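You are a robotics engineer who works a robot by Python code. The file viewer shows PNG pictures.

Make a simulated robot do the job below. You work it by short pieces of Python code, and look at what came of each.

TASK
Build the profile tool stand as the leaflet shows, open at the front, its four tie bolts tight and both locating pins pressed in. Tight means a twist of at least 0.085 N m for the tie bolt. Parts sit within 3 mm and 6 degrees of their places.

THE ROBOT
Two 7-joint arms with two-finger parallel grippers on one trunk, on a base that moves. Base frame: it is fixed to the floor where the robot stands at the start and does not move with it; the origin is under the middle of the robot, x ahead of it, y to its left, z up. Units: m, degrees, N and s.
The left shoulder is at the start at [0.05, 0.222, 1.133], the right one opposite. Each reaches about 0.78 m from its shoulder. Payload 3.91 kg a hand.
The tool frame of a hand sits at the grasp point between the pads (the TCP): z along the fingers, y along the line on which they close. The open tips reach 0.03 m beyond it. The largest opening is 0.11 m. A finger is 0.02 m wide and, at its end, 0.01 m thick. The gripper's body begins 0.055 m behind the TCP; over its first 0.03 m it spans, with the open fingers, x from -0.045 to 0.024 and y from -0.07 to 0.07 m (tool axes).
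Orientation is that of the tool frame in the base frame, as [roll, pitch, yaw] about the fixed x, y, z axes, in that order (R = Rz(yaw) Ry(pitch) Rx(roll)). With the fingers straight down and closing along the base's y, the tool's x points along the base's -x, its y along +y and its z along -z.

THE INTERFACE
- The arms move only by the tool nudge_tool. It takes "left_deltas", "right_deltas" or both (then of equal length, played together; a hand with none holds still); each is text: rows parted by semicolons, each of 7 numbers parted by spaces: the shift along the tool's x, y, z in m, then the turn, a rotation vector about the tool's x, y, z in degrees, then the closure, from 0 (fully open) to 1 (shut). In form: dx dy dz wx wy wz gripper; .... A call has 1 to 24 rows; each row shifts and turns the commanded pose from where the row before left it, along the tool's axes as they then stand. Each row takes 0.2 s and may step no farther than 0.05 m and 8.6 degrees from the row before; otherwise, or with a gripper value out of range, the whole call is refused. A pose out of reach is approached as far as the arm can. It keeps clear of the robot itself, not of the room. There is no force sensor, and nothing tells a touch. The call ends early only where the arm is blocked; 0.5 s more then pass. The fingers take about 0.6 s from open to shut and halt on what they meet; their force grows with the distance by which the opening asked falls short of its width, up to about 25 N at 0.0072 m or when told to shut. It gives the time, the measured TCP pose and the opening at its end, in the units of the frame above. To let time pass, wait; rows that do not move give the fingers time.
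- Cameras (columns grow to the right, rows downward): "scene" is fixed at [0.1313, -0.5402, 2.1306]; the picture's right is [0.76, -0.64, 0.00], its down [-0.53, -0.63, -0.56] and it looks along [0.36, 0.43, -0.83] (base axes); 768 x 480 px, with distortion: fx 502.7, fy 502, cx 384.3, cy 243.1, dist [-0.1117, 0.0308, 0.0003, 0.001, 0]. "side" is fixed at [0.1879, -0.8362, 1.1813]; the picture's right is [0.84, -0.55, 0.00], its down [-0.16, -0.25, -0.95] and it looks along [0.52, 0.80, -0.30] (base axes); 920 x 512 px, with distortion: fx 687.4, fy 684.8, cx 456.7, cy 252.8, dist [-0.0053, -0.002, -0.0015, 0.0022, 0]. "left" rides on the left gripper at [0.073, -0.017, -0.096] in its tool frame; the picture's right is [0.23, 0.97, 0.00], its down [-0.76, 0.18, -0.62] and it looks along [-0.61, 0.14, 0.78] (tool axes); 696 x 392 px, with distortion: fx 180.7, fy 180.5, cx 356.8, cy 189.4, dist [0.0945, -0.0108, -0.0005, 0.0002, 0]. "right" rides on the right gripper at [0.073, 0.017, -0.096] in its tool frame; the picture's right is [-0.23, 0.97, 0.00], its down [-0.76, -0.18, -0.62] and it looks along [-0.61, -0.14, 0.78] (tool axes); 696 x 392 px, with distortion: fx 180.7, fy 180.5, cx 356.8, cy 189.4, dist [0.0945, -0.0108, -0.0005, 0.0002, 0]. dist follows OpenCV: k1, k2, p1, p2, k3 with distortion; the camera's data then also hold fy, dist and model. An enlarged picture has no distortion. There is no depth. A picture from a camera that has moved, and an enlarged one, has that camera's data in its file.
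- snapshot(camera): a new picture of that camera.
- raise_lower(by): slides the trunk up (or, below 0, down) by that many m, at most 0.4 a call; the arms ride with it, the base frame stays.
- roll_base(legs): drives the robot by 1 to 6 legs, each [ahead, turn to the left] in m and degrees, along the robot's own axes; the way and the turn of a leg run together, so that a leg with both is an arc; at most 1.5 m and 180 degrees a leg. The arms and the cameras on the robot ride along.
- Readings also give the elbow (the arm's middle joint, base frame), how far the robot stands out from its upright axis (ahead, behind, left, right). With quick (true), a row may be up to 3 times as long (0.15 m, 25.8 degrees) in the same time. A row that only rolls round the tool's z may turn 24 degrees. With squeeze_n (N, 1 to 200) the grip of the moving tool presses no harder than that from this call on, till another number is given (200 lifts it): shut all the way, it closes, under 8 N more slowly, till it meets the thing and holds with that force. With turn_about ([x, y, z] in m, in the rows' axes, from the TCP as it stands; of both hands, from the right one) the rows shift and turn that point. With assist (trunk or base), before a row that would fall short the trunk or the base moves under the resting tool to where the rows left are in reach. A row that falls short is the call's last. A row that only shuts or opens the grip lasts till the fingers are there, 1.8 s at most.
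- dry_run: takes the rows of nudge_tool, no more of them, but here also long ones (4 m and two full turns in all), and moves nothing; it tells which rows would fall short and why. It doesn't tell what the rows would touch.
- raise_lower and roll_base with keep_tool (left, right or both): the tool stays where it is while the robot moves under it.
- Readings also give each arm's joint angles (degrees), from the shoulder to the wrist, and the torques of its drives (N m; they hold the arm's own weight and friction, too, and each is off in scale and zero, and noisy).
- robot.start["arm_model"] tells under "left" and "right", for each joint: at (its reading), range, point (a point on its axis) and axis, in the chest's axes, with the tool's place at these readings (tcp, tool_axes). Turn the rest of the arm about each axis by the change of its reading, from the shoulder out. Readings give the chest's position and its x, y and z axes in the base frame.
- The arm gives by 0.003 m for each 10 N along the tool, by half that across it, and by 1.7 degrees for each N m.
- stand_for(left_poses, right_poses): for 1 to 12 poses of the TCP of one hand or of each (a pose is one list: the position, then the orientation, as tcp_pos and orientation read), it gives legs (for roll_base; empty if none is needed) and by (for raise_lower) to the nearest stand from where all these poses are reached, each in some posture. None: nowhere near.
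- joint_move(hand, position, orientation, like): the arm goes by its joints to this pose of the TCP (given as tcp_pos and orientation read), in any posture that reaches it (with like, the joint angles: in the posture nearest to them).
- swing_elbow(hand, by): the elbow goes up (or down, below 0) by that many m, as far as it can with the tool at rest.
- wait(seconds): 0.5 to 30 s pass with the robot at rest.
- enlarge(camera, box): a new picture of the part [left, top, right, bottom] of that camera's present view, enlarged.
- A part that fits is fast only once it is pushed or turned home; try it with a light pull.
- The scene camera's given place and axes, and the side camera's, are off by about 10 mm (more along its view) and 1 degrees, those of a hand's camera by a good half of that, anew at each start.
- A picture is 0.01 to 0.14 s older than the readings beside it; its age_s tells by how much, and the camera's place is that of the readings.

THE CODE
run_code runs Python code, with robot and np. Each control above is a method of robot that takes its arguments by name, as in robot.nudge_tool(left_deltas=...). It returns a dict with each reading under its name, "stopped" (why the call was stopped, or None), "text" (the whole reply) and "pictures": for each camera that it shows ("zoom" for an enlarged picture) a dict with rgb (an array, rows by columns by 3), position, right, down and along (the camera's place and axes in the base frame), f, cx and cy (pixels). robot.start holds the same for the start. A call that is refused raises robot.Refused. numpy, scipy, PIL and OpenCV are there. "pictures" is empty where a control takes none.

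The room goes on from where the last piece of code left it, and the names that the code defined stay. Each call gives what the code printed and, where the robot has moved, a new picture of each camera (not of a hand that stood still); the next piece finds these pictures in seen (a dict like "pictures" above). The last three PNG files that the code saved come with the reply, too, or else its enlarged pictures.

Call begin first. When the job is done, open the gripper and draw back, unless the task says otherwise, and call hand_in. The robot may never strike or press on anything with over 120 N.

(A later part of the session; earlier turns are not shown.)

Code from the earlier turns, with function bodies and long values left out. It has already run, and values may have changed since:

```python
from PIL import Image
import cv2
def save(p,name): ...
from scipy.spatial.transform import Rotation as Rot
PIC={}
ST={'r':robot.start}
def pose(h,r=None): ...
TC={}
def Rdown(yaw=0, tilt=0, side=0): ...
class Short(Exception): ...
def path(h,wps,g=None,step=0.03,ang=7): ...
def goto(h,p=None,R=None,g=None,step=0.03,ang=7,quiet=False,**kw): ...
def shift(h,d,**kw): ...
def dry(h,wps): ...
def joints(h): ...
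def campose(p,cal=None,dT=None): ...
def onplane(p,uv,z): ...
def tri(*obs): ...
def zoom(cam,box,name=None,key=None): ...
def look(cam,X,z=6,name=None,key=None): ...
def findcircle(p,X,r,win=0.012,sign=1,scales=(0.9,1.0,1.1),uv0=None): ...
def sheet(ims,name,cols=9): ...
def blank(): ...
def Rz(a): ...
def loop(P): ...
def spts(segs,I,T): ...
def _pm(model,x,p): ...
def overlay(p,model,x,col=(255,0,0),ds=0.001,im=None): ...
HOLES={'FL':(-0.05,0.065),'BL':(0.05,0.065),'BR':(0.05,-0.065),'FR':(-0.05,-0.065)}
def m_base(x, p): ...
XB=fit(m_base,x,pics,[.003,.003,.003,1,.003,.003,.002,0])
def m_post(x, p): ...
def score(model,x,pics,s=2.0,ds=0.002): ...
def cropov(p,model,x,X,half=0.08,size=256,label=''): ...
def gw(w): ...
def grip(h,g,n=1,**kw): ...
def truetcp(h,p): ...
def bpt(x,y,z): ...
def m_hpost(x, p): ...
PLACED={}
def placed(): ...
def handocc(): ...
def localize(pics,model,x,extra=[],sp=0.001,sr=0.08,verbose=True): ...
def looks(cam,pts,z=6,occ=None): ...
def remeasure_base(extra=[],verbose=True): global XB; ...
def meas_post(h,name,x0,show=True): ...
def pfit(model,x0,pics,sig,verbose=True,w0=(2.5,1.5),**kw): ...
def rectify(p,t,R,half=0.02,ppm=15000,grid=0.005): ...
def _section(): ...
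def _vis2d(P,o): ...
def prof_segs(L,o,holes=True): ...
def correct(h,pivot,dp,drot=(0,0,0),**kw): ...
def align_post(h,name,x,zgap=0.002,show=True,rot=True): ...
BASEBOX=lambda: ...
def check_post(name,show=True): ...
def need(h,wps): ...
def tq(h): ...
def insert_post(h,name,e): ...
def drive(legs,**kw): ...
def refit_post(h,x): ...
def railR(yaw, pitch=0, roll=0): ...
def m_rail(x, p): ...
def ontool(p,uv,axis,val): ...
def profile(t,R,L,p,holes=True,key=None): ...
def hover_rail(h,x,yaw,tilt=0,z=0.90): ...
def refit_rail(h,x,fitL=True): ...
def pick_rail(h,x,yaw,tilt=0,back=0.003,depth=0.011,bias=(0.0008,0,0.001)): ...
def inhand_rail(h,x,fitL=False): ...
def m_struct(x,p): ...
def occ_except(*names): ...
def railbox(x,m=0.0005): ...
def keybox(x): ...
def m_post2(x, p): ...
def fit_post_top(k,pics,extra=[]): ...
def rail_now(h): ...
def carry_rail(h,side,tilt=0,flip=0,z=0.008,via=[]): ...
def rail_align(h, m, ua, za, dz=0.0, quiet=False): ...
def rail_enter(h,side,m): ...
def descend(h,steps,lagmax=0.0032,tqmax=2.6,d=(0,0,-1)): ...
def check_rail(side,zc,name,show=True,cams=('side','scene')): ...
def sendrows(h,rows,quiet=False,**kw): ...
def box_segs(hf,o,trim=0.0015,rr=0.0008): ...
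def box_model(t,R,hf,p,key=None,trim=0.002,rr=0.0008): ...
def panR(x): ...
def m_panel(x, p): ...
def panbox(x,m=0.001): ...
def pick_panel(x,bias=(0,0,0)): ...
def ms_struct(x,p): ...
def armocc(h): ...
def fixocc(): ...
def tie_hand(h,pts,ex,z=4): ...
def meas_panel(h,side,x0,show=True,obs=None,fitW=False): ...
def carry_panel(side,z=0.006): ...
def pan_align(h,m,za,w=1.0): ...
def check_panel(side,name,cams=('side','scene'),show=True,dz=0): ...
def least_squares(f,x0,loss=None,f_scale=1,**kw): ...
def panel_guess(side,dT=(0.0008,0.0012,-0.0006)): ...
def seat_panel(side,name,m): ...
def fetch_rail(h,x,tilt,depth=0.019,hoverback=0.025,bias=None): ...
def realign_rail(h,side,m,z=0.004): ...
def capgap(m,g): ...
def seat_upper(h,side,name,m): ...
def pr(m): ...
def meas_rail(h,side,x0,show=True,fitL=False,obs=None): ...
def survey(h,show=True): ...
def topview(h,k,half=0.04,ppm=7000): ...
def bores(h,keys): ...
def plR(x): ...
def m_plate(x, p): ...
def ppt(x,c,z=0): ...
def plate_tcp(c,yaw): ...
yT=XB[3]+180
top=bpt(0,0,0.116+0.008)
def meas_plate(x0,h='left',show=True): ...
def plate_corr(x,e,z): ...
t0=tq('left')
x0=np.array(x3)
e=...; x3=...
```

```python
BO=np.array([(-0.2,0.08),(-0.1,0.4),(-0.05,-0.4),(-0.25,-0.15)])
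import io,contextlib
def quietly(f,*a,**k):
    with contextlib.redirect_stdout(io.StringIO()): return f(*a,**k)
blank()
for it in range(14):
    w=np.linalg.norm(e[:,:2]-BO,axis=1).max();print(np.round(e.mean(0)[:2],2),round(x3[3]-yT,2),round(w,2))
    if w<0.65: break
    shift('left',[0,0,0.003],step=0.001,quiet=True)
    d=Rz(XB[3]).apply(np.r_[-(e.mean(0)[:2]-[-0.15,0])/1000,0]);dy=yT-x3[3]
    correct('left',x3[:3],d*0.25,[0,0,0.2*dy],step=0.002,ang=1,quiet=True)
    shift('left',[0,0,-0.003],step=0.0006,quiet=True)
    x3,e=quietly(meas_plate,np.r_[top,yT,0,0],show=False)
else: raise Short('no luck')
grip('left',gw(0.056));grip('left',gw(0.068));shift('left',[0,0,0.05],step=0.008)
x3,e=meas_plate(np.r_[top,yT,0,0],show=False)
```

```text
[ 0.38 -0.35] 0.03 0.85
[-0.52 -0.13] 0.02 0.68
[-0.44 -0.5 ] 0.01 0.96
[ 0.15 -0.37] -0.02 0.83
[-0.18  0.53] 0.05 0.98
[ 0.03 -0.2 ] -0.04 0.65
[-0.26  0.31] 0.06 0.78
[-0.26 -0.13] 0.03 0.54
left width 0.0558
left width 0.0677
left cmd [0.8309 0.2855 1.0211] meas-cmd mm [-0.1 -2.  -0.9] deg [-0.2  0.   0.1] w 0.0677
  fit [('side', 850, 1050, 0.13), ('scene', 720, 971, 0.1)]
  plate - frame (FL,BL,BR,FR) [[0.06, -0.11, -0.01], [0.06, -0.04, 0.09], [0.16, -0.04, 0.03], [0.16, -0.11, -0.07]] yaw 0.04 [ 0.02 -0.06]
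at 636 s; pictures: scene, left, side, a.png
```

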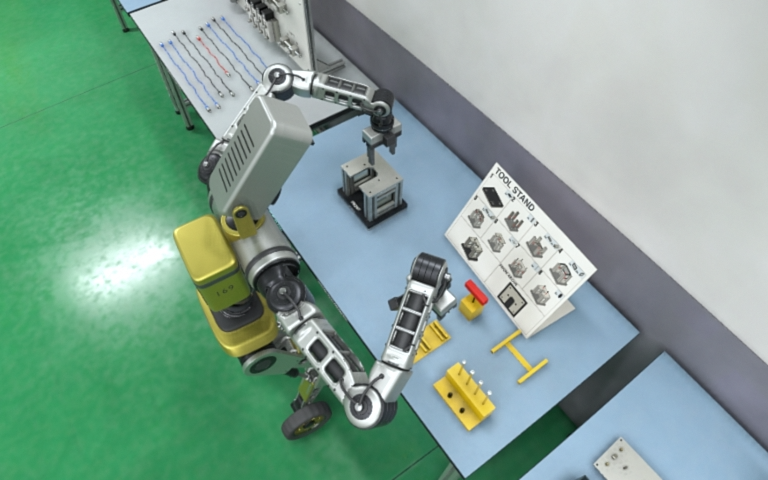

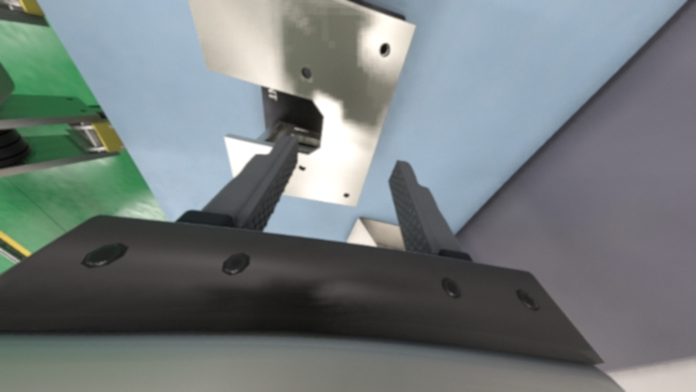

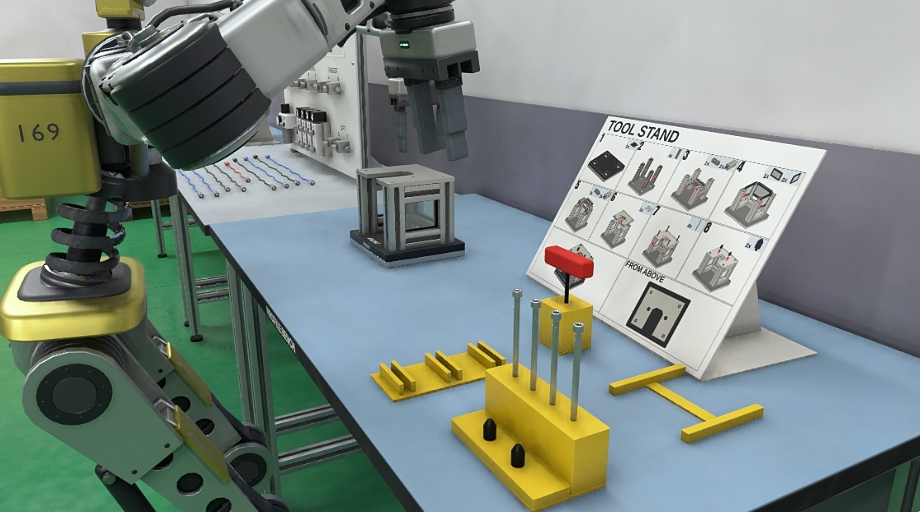

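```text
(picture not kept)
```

```python
XPL=x3.copy();PLACED['plate']=(bpt(0,0,0.12),Rz(XB[3]),[0.065,0.08,0.004])
goto('left',[0.82,0.33,1.06]);wps=[([0.78,0.42,1.07],Rdown(175)),([0.74,0.46,1.07],Rdown(85)),([0.68,0.46,1.08],Rdown(-10,10))];need('left',wps)
sendrows('left',path('left',wps,g=1.0,ang=8));print(joints('left'))
drive([[-0.15,0],[0,33.3],[0.155,0],[0,-23],[0.055,0]])
look('side',[0.57,-0.38,0.88],2.6,'a.png','si_bolts');look('scene',[0.55,-0.38,0.88],5,'b.png','sc_bolts');look('side',[0.78,-0.2,0.88],5,'c.png','si_key')
```

```text
left cmd [0.82 0.33 1.06] meas-cmd mm [-1.2 -0.1 -0.4] deg [-0.2  0.   0.1] w 0.0677
left cmd [0.68 0.46 1.08] meas-cmd mm [ 0.6 -0.6 -1.2] deg [-0.1 -0.2 -0. ] w 0.0001
[ 123.8   78.   -98.4  125.3  -77.2   99.  -133.3]
None [0.3386, 0.2919, 2.0] [0.3378, 0.2932, 1.1374]
at 651 s; pictures: scene, right, left, side, a.png, b.png, c.png
```

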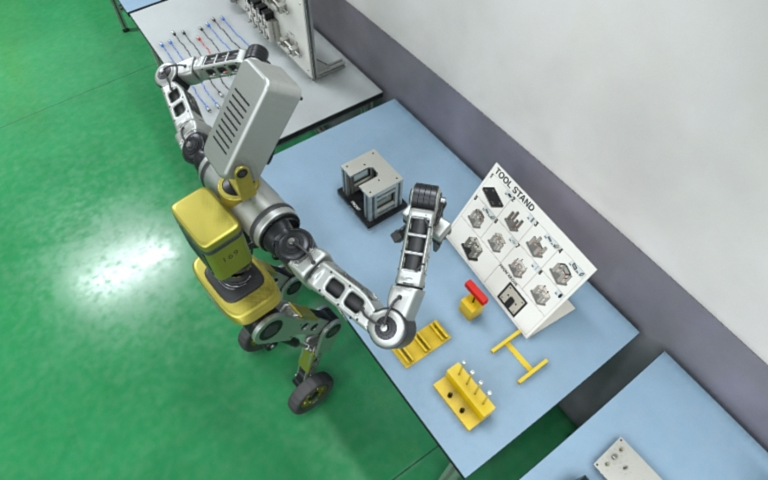

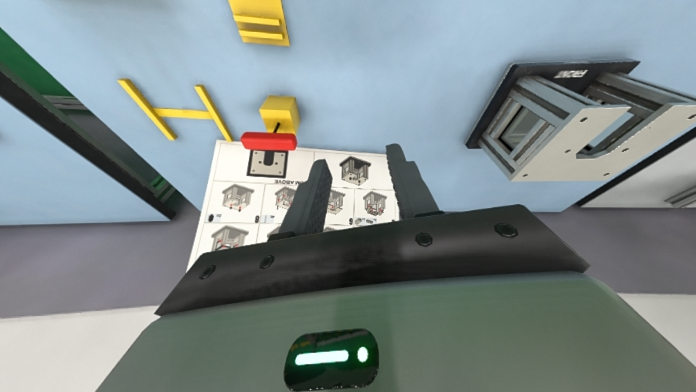

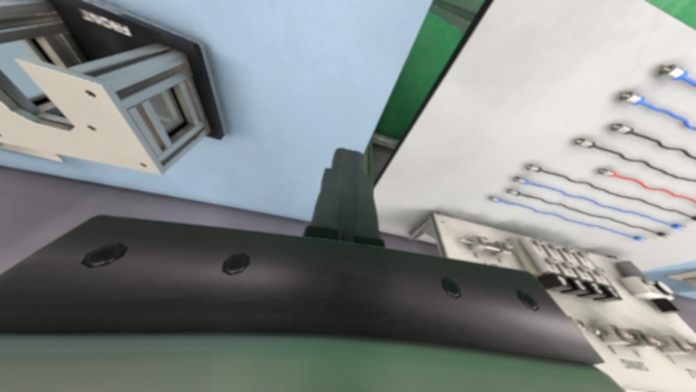

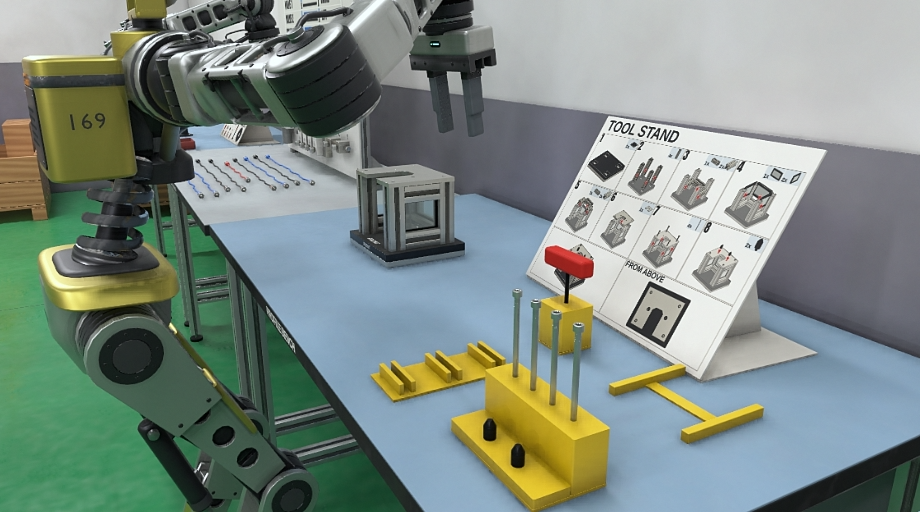

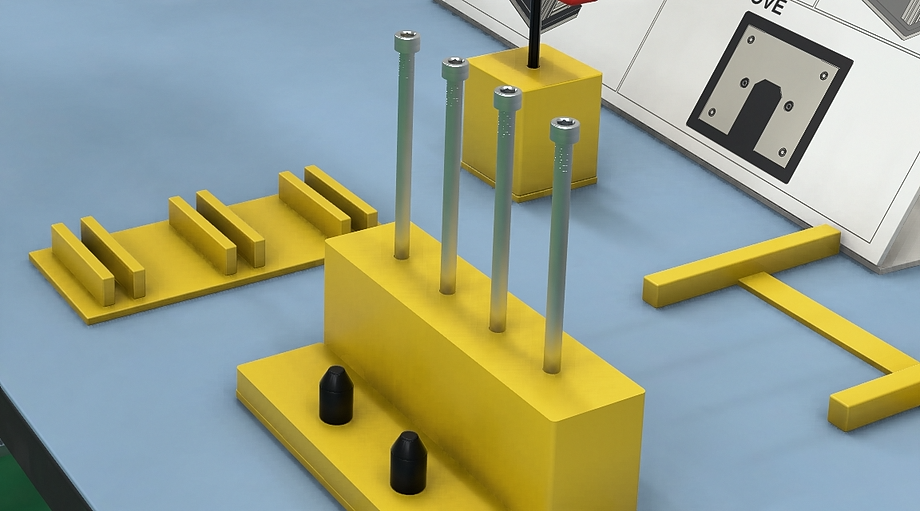

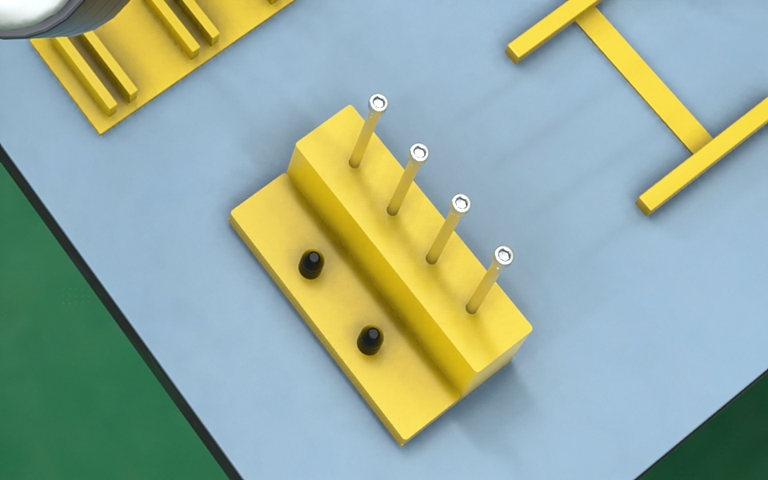

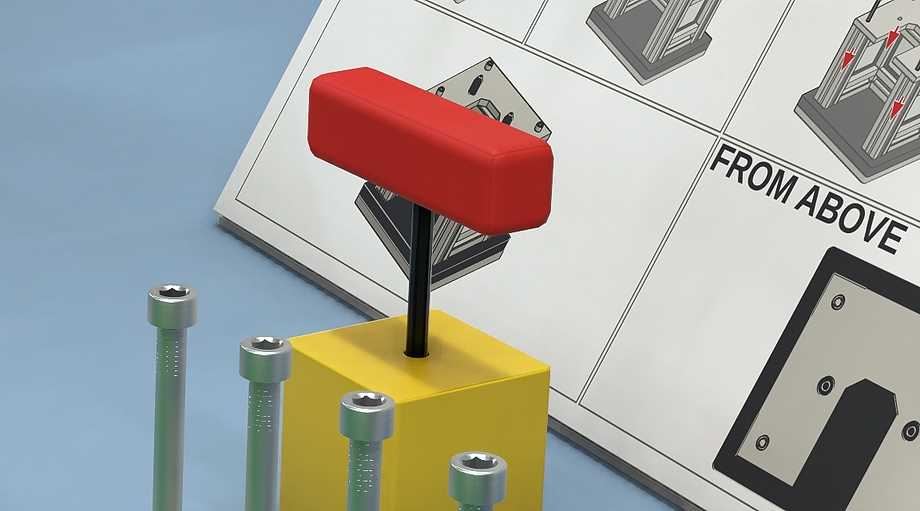

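```python
sb,cb=PIC['si_bolts'],PIC['sc_bolts'];BOLT=[];PIN=[]
for a,b,c,d in zip([(407,35),(455,61),(507,91),(565,123)],[(378,102),(419,152),(461,203),(504,256)],[(402,257),(448,291),(497,329),(552,370)],[(354,164),(392,211),(431,260),(471,310)]):
    A=tri((sb,a),(cb,b));B=tri((sb,c),(cb,d));print(A,B);BOLT.append(A[0])
for a,b in zip([(336,369),(408,434)],[(314,257),(374,334)]): A=tri((sb,a),(cb,b));print(A);PIN.append(A[0])
def cyl_segs(A,B,r,o):
    ax=(B-A)/np.linalg.norm(B-A);d=o-(A+B)/2;d=d-ax*(d@ax);D=np.linalg.norm(d);d/=D;n=np.cross(ax,d);c=r/D;s=np.sqrt(1-c*c)
    return [(A+r*(c*d+k*s*n),B+r*(c*d+k*s*n)) for k in(1,-1)]
def arc(C,R,r,o,which,n=10):
    # which: 'all', or the 'near' half as seen from o
    d=R.inv().apply(o-C);a0=np.arctan2(d[1],d[0])
    a=a0+(np.linspace(-np.pi,np.pi,2*n+1) if which=='all' else np.linspace(-1.25,1.25,n+1)+(0 if which=='near' else np.pi))
    P=C+R.apply(np.c_[np.cos(a),np.sin(a),0*a]*r);return [(P[i],P[i+1]) for i in range(len(P)-1)]
def m_bolt(x,p):
    # head top centre xyz, tip xy, length under the head
    T=np.array(x[:3]);L=x[5]+0.006;dx=np.array(x[3:5])-T[:2];B=np.r_[x[3:5],T[2]-np.sqrt(L*L-dx@dx)];ax=(T-B)/L;o=campose(p)[0]
    R=Rot.from_rotvec([-ax[1],ax[0],0])
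    s=cyl_segs(B+ax*0.0015,T-ax*0.008,0.003,o)+cyl_segs(T-ax*0.0056,T-ax*0.0008,0.005,o)+arc(T-ax*0.0003,R,0.0047,o,'far')+arc(B+ax*0.0003,R,0.0026,o,'near',6)
    return np.array(s),[(T-ax*0.003,R,[0.0042,0.0042,0.0033])]
def bolt_tcp(T,yaw,tilt=30,deep=0.006):
    R=Rdown(yaw,tilt);return T-[0,0,0.003]-R.apply([0,0,0.028-deep]),R
GY=-65
P,R=bolt_tcp(BOLT[0],GY);wps=[([0.60,-0.18,1.10],Rdown(-30,20)),(P+[0,0,0.05],R)]
print(dry('right',wps+[(P,R),(P+[0,0,0.1],R)]))
for k in HOLES:
    P2,R2=bolt_tcp(bpt(*HOLES[k],0.124+0.16),30);print(k,dry('right',[(P2,R2),(P2-[0,0,0.15],R2)])[:200])
need('right',wps);sendrows('right',path('right',wps,g=gw(0.022),step=0.025));print(joints('right'))
look('right',BOLT[0],4,'a.png')
```

```text
(array([ 0.5729, -0.3406,  0.9544]), array([0.06, 0.06])) (array([ 0.5727, -0.3412,  0.8618]), array([0.07, 0.07]))
(array([ 0.57  , -0.3727,  0.9549]), array([0.04, 0.04])) (array([ 0.5701, -0.373 ,  0.862 ]), array([0.1, 0.1]))
(array([ 0.5673, -0.4046,  0.9546]), array([0.1, 0.1])) (array([ 0.567, -0.405,  0.862]), array([0.04, 0.04]))
(array([ 0.5644, -0.4369,  0.9548]), array([0.02, 0.02])) (array([ 0.5643, -0.4371,  0.8621]), array([0.07, 0.07]))
(array([ 0.528 , -0.36  ,  0.8359]), array([0.14, 0.14]))
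(array([ 0.5234, -0.4103,  0.8367]), array([0.35, 0.35]))
every row is in reach
FL every row is in reach
BL every row is in reach
BR every row is in reach
FR every row is in reach
right cmd [ 0.5683 -0.3306  1.0205] meas-cmd mm [-0.3 -2.6 -0.1] deg [ 0.2 -0.1  0.2] w 0.0220
[ 89.7 125.3 -80.1 115.1  69.4 -82.   56.8]
at 654 s; pictures: scene, right, side, a.png
```

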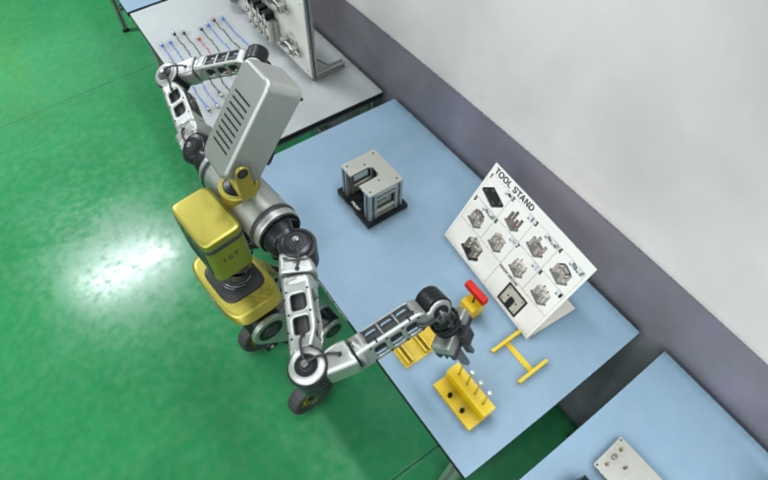

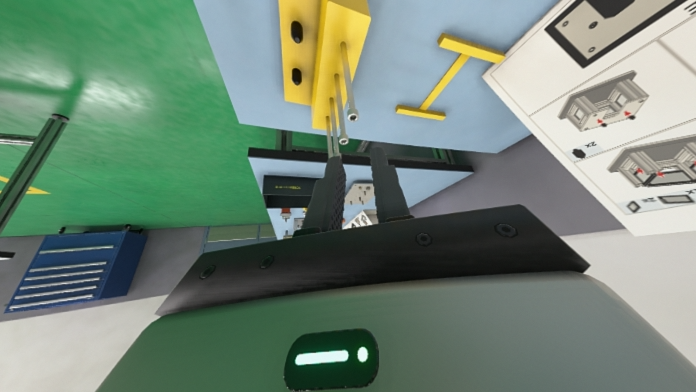

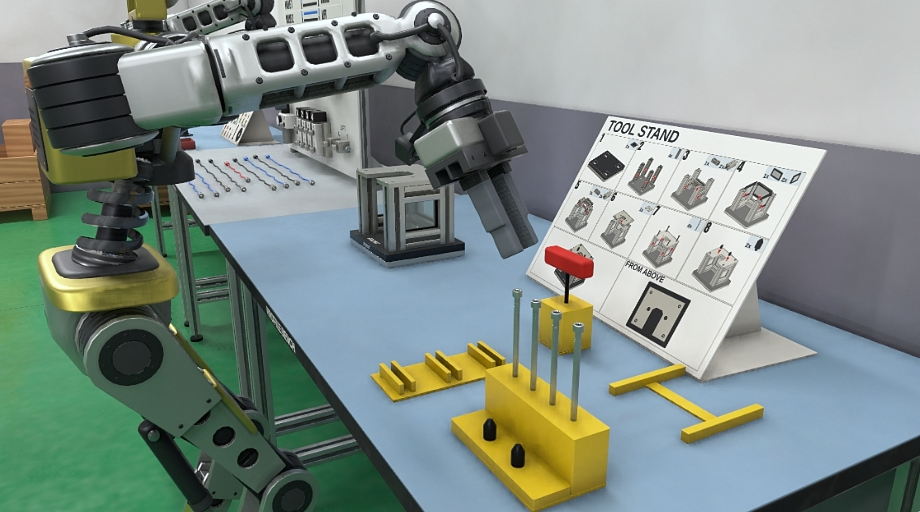

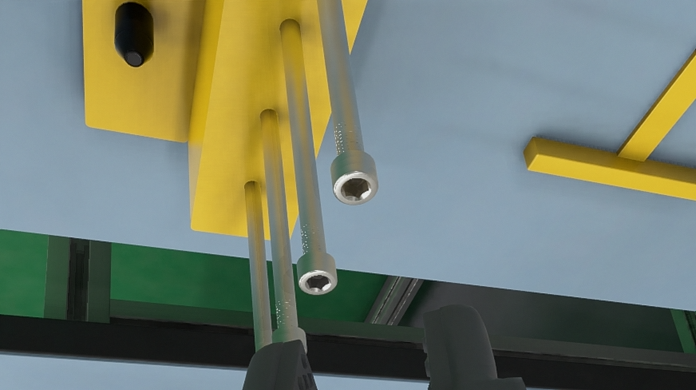

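```python
def see_head(h,T,win=0.004):
    p=look(h,T,6);uv,sc,s,e=findcircle(p,T,0.003,win,scales=(0.9,1.0,1.1));X=onplane(p,uv,T[2]);t,R=truetcp(h,p)
    return X,t,R,p,uv,e
X,t,R,p,uv,e=see_head('right',BOLT[0]);print((X-BOLT[0])*1000,(t-TC['right'][0])*1000)
P,R=bolt_tcp(X+(TC['right'][0]-t),GY)
goto('right',P+[0,0,0.015],R,step=0.01);goto('right',P,R,step=0.004)
X,t,R,p,uv,e=see_head('right',BOLT[0]);print('head in tool',R.inv().apply(X-[0,0,0.003]-t)*1000)
save(p,'a.png');look('side',BOLT[0]+[0,0,0.01],6,'b.png')
```

```text
[0.8674 1.8105 0.    ] [-1.0378 -1.6959 -0.1348]
right cmd [ 0.5702 -0.3271  0.9856] meas-cmd mm [-0.9 -0.4  1. ] deg [ 0.  -0.1 -0. ] w 0.0220
right cmd [ 0.5702 -0.3271  0.9706] meas-cmd mm [-0.3 -1.2 -0.7] deg [ 0.1 -0.   0.1] w 0.0220
head in tool [ 0.0953 -0.5844 21.0074]
at 656 s; pictures: scene, right, side, a.png, b.png
```

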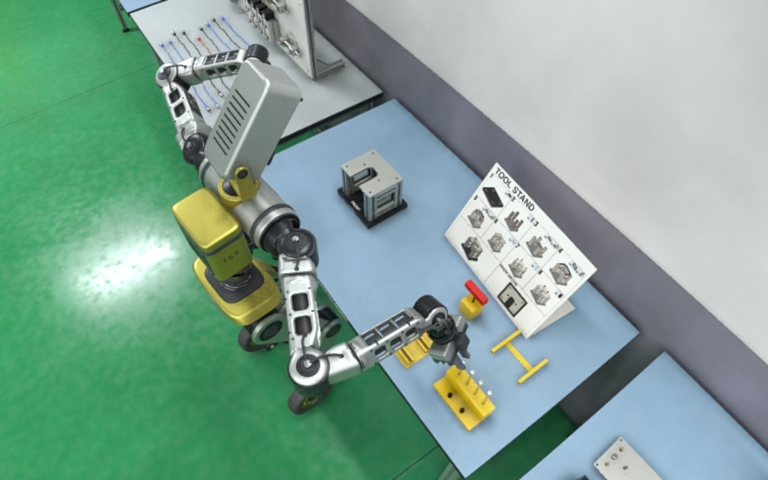

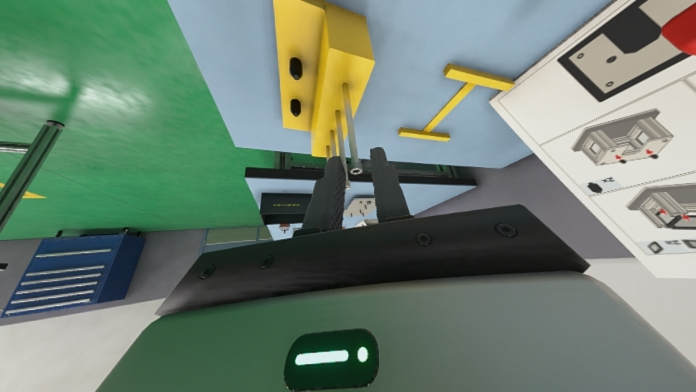

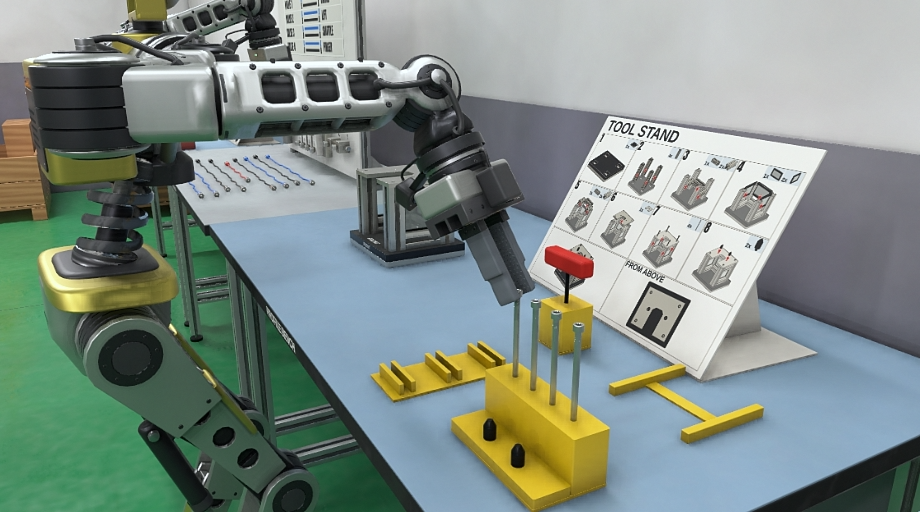

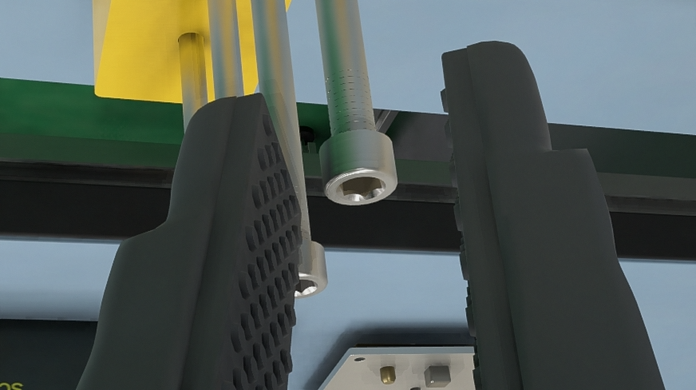

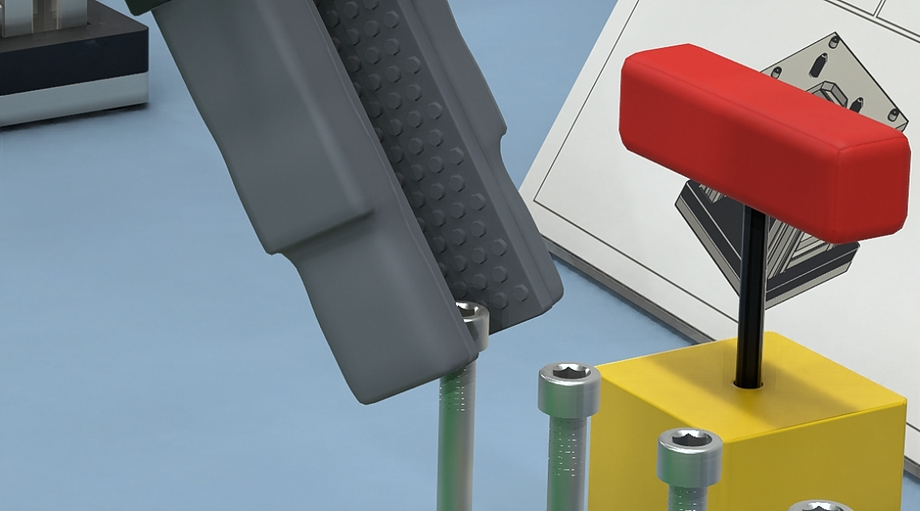

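```python
import inspect
print(BOLT,PIN,GY)
a=look('right',BOLT[0],4);b=look('side',BOLT[0]-[0,0,0.03],5);c=look('scene',BOLT[0],6)
ims=[Image.fromarray(x['rgb']) for x in (a,b,c) if x is not None]
print([i.size for i in ims])
for i,x in enumerate(ims): x.save('v%d.png'%i)
```

```text
[array([ 0.5729, -0.3406,  0.9544]), array([ 0.57  , -0.3727,  0.9549]), array([ 0.5673, -0.4046,  0.9546]), array([ 0.5644, -0.4369,  0.9548])] [array([ 0.528 , -0.36  ,  0.8359]), array([ 0.5234, -0.4103,  0.8367])] -65
[(696, 390), (920, 511), (768, 480)]
at 656 s; pictures: v0.png, v1.png, v2.png
```

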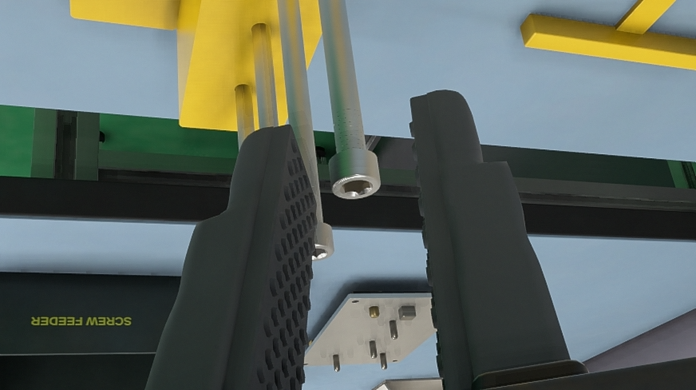

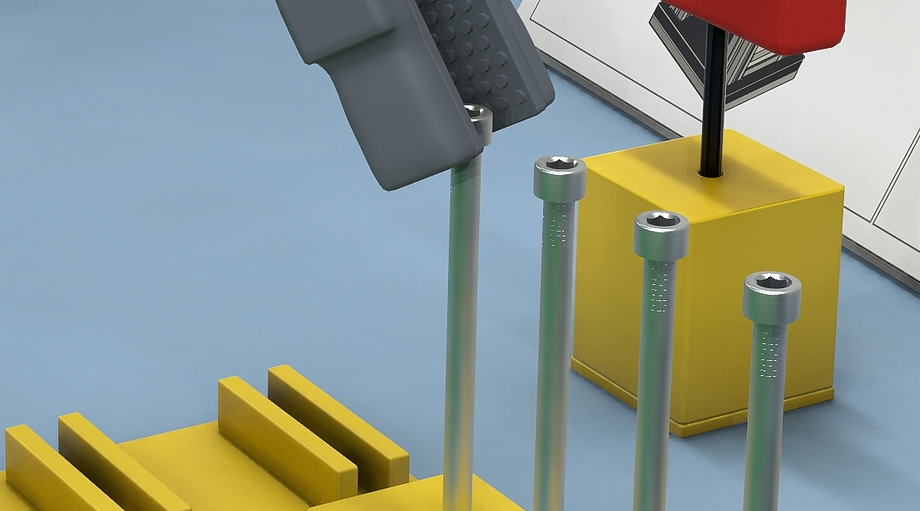

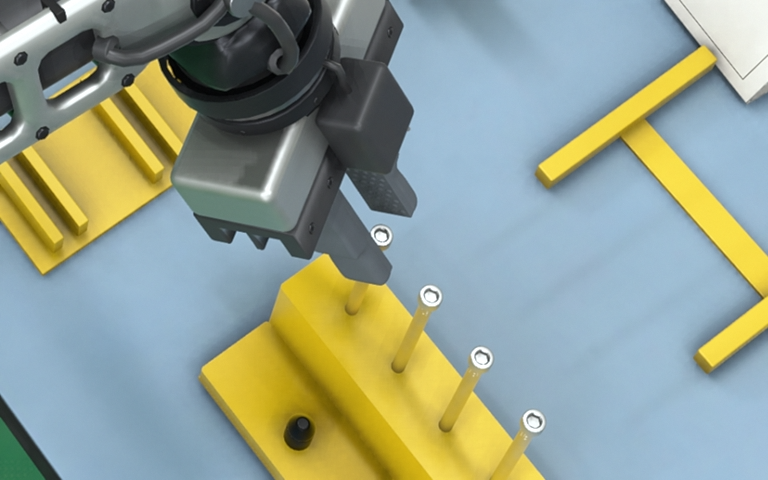

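```python
grip('right',gw(0.014),squeeze_n=200);grip('right',1.0)
print(pose('right')[0]-TC['right'][0])
a=look('right',BOLT[0],4);b=look('side',BOLT[0]-[0,0,0.03],5)
sheet([cv2.resize(x['rgb'],(696,390)) for x in (a,b)],'v0.png',2)
```

```text
right width 0.0142
right width 0.0084
[-0.0002 -0.0012 -0.0009]
at 657 s; pictures: scene, right, side, v0.png
```

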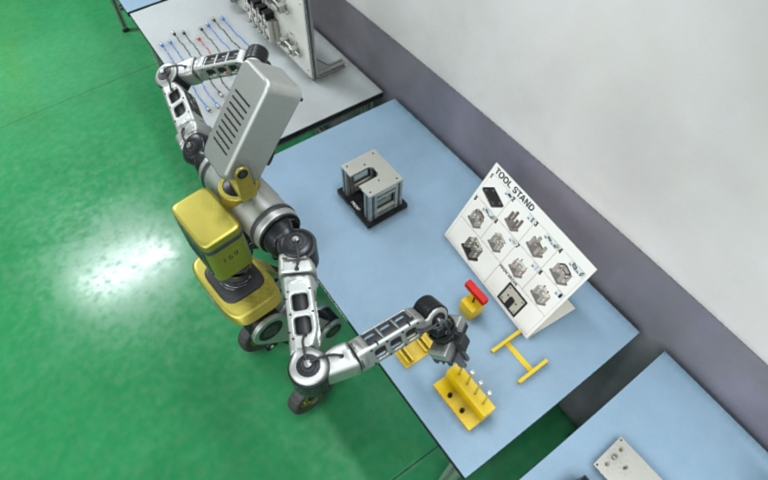

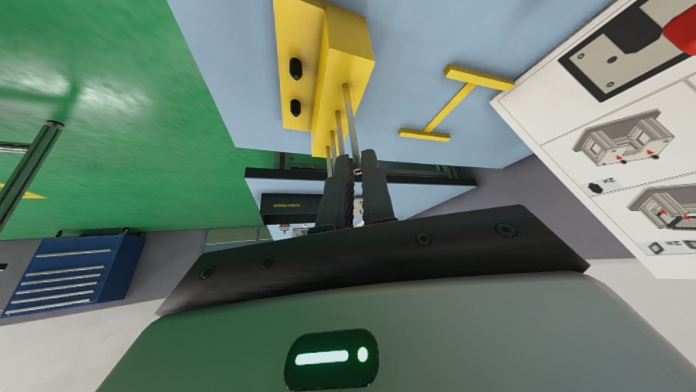

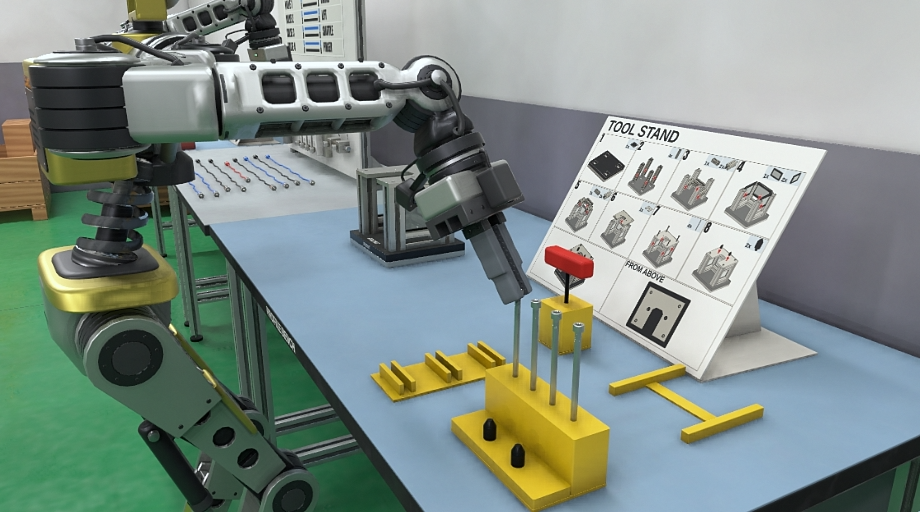

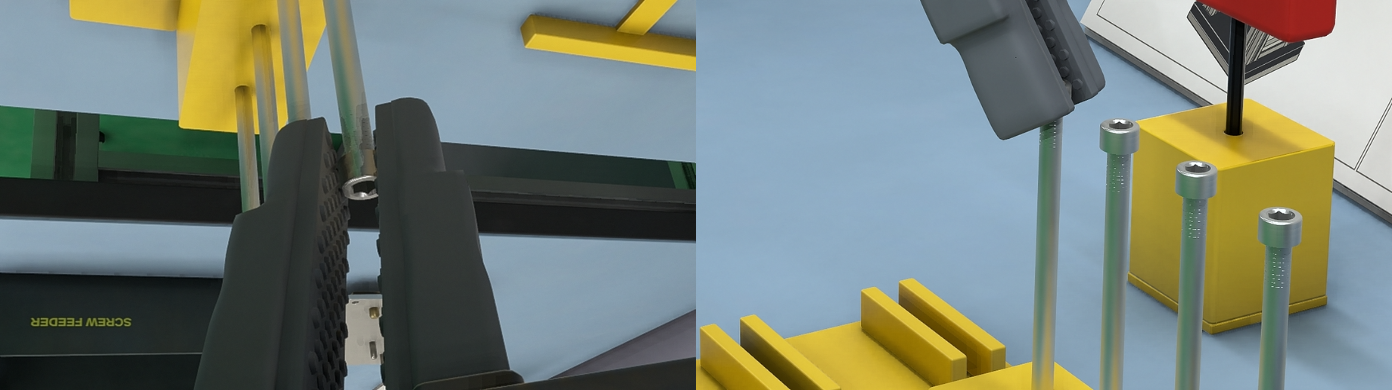

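```python
descend('right',[0.004,0.008,0.015,0.02,0.03],d=(0,0,1))
print(ST['r']['right_width'])
X=BOLT[0]+[0,0,0.077-0.075]
a=look('right',X-[0,0,0.06],3);b=look('side',X,3)
sheet([cv2.resize(x['rgb'],(696,390)) for x in (a,b)],'v0.png',2)
```

```text
down 4:-0.8/0.9 12:-1.6/0.4 27:-0.3/0.5 47:0.7/0.2 77:0.7/0.6
0.0084
at 662 s; pictures: scene, right, side, v0.png
```

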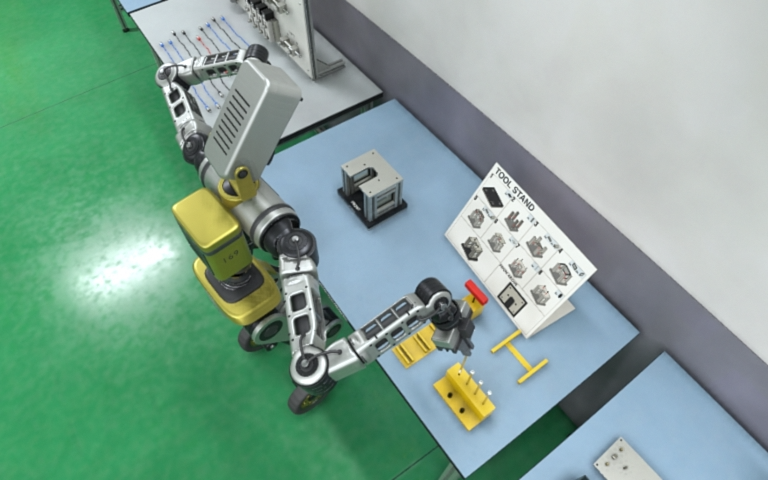

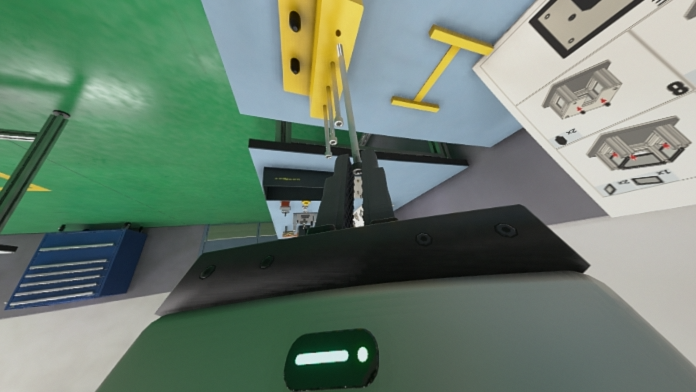

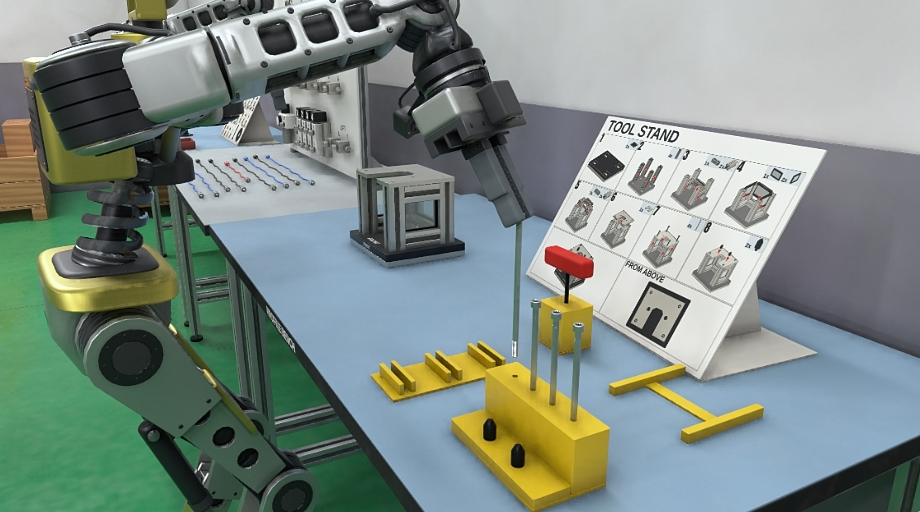

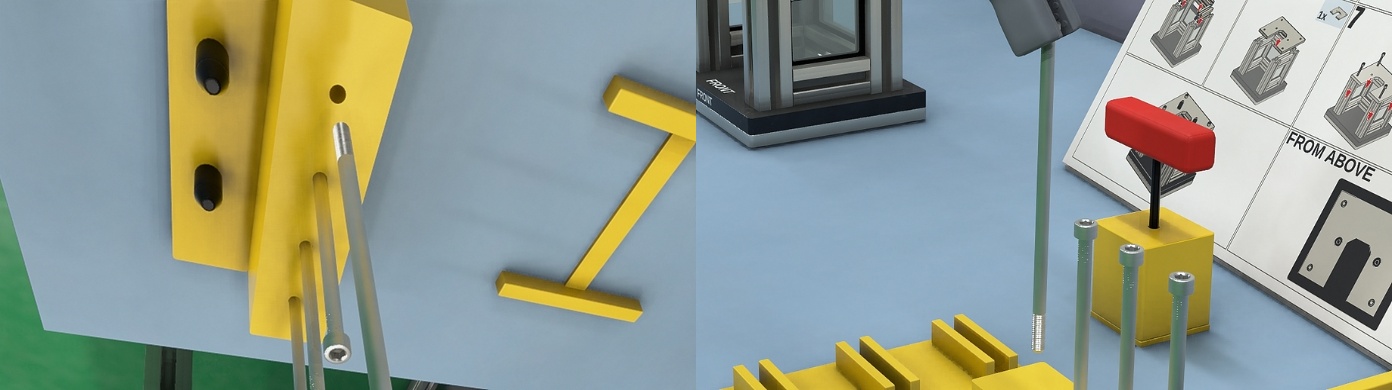

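```python
T0=BOLT[0]+[0,0,0.077];tip0=T0-[0,0,0.152]
pics=[look('right',tip0,6),look('right',T0-[0,0,0.06],3),look('side',tip0+[0,0,0.02],6),look('side',T0-[0,0,0.05],6),look('scene',T0-[0,0,0.08],6)]
for p in pics: p['occ']=handocc()
x0=np.r_[T0,tip0[:2],0.146]
x=pfit(m_bolt,x0,pics,[0.002,0.002,0.0005,0.003,0.003,0.003],w0=(4,2.5,1.5))
print(np.round(x,4),x-x0)
sheet([cropov(p,m_bolt,x,X,h,340) for p,X,h in zip(pics,[tip0,T0-[0,0,0.06],tip0,T0-[0,0,0.02],T0-[0,0,0.08]],[0.015,0.05,0.015,0.03,0.06])],'v0.png',5)
```

```text
fit [('right', 96, 102, 0.05), ('right', 241, 260, 0.05), ('side', 99, 124, 0.08), ('side', 161, 161, 0.07), ('scene', 12, 159, 1.12)]
[ 0.5757 -0.3375  1.032   0.5737 -0.3382  0.1432] [ 0.0028  0.0031  0.0006  0.0007  0.0024 -0.0028]
at 662 s; pictures: v0.png
```

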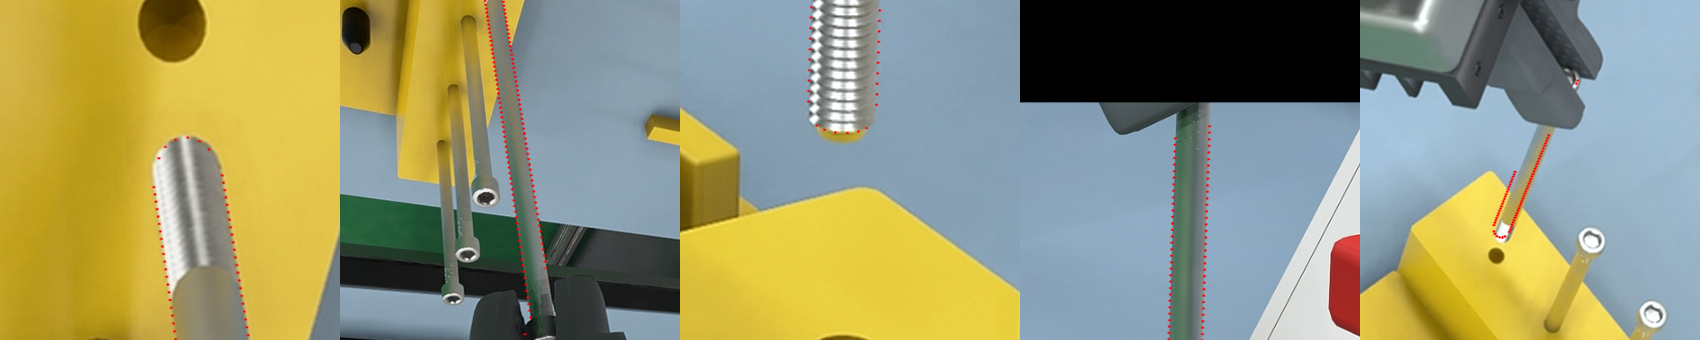

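```python
XT=x.copy()
a=zoom('side',[625,210,779,296]);b=zoom('right',[520,80,696,215])
c=zoom('side',[510,240,663,360])
sheet([cv2.resize(a['rgb'],(920,512)),cv2.resize(b['rgb'][::-1,::-1].copy(),(920,512))],'v0.png',2);save(c,'v1.png')
```

```text
at 662 s; pictures: v0.png, v1.png
```

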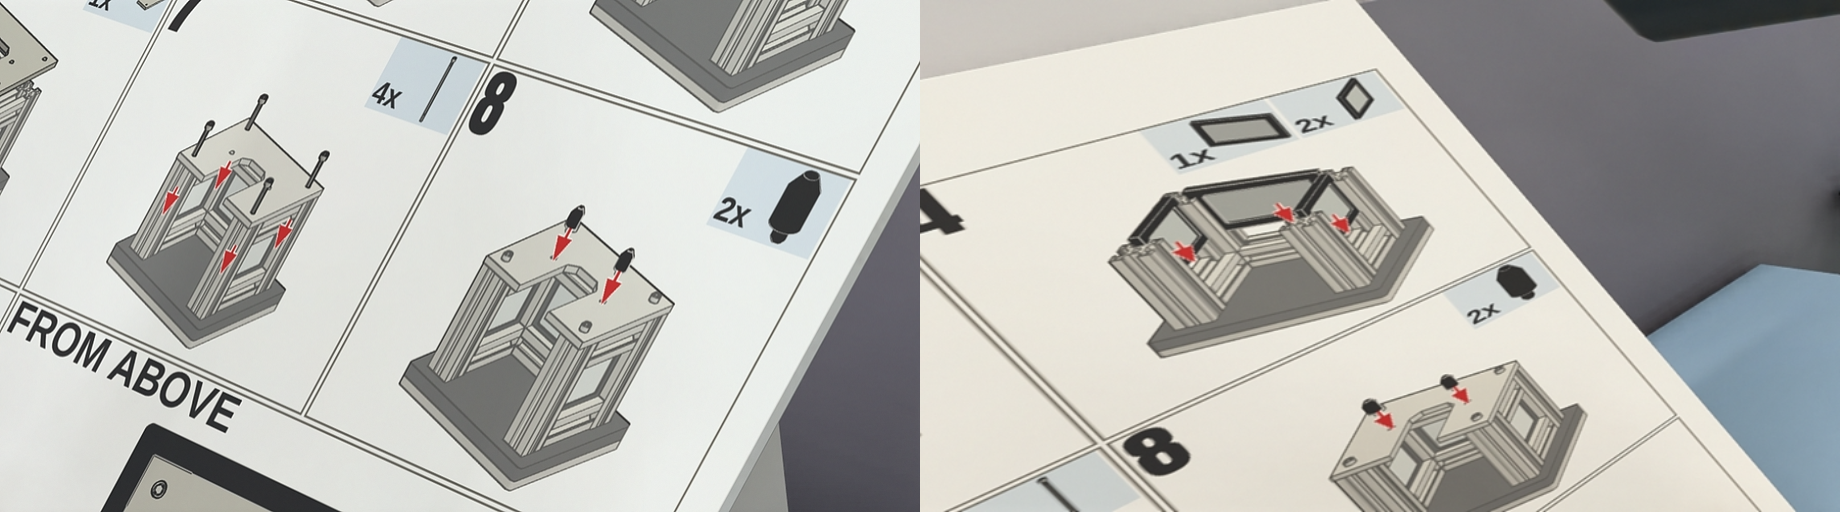

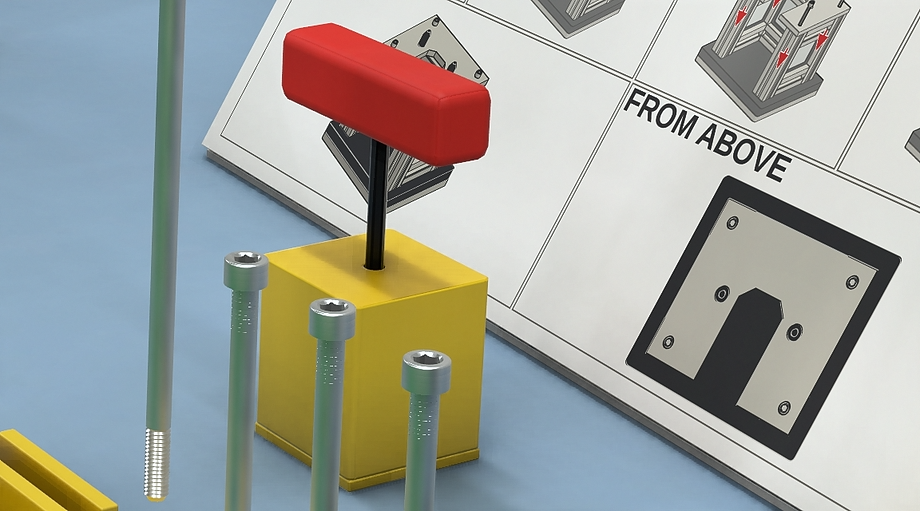

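```python
print(HOLES)
def inhand(h,x):
    t,R=TC[h];T=np.array(x[:3]);dx=np.array(x[3:5])-T[:2];L=x[5]+0.006;B=np.r_[x[3:5],T[2]-np.sqrt(L*L-dx@dx)]
    return R.inv().apply(T-t),R.inv().apply(B-t)
HT,HB=inhand('right',XT);print(HT,HB)
def bolt_pose(tip,yaw=30):
    R=Rdown(yaw,30);ax=R.apply(HT-HB);ax/=np.linalg.norm(ax);R=Rot.from_rotvec(np.cross(ax,[0,0,1]))*R
    return tip-R.apply(HB),R
H=bpt(*HOLES['FL'],0.124)
p1,R1=bolt_pose(H+[0,0,0.03])
t0=TC['right'][0]
wps=[(np.r_[t0[:2],p1[2]],None),(np.array([0.66,-0.08,p1[2]]),Rdown(-15,30)),(p1,R1)]
print(p1,dry('right',wps))
print(dry('left',[(np.array([0.77,0.53,1.03]),Rdown(-20,25))]))
```

```text
{'FL': (-0.05, 0.065), 'BL': (0.05, 0.065), 'BR': (0.05, -0.065), 'FR': (-0.05, -0.065)}
[-0.0024  0.0007  0.0194] [ 0.0724 -0.0015  0.1485]
[0.7376 0.351  1.1465] every row is in reach
every row is in reach
at 662 s; pictures: scene, side
```

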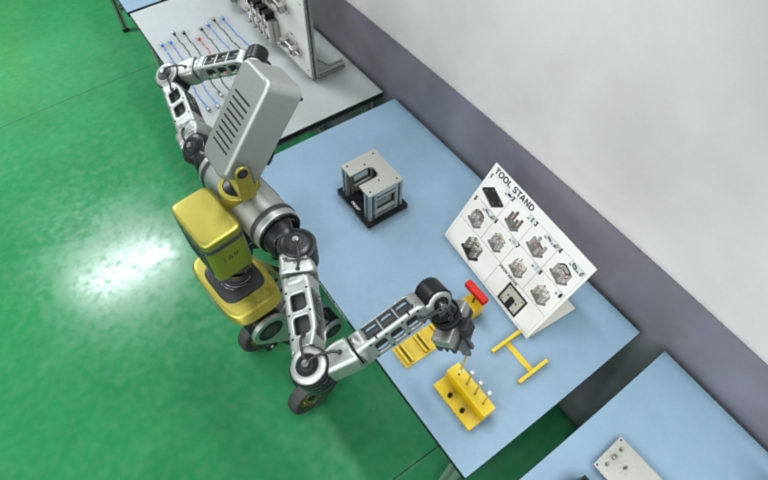

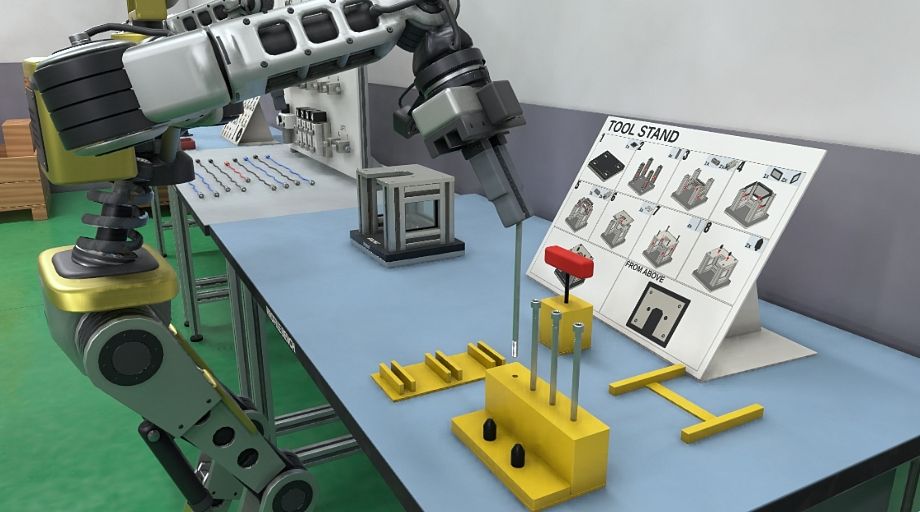

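```python
sendrows('right',path('right',wps,step=0.03,ang=6))
goto('left',np.array([0.77,0.53,1.03]),Rdown(-20,25))
a=look('right',H,4);b=look('left',H+[0,0,0.015],4)
sheet([cv2.resize(x['rgb'],(696,390)) for x in (a,b)],'v0.png',2)
```

```text
right cmd [0.7376 0.351  1.1465] meas-cmd mm [-0.9 -0.2 -0.1] deg [-0.1 -0.1  0. ] w 0.0084
left cmd [0.77 0.53 1.03] meas-cmd mm [-0.3 -1.7  1.3] deg [0.2 0.3 0.1] w 0.0001
at 670 s; pictures: scene, right, left, side, v0.png
```

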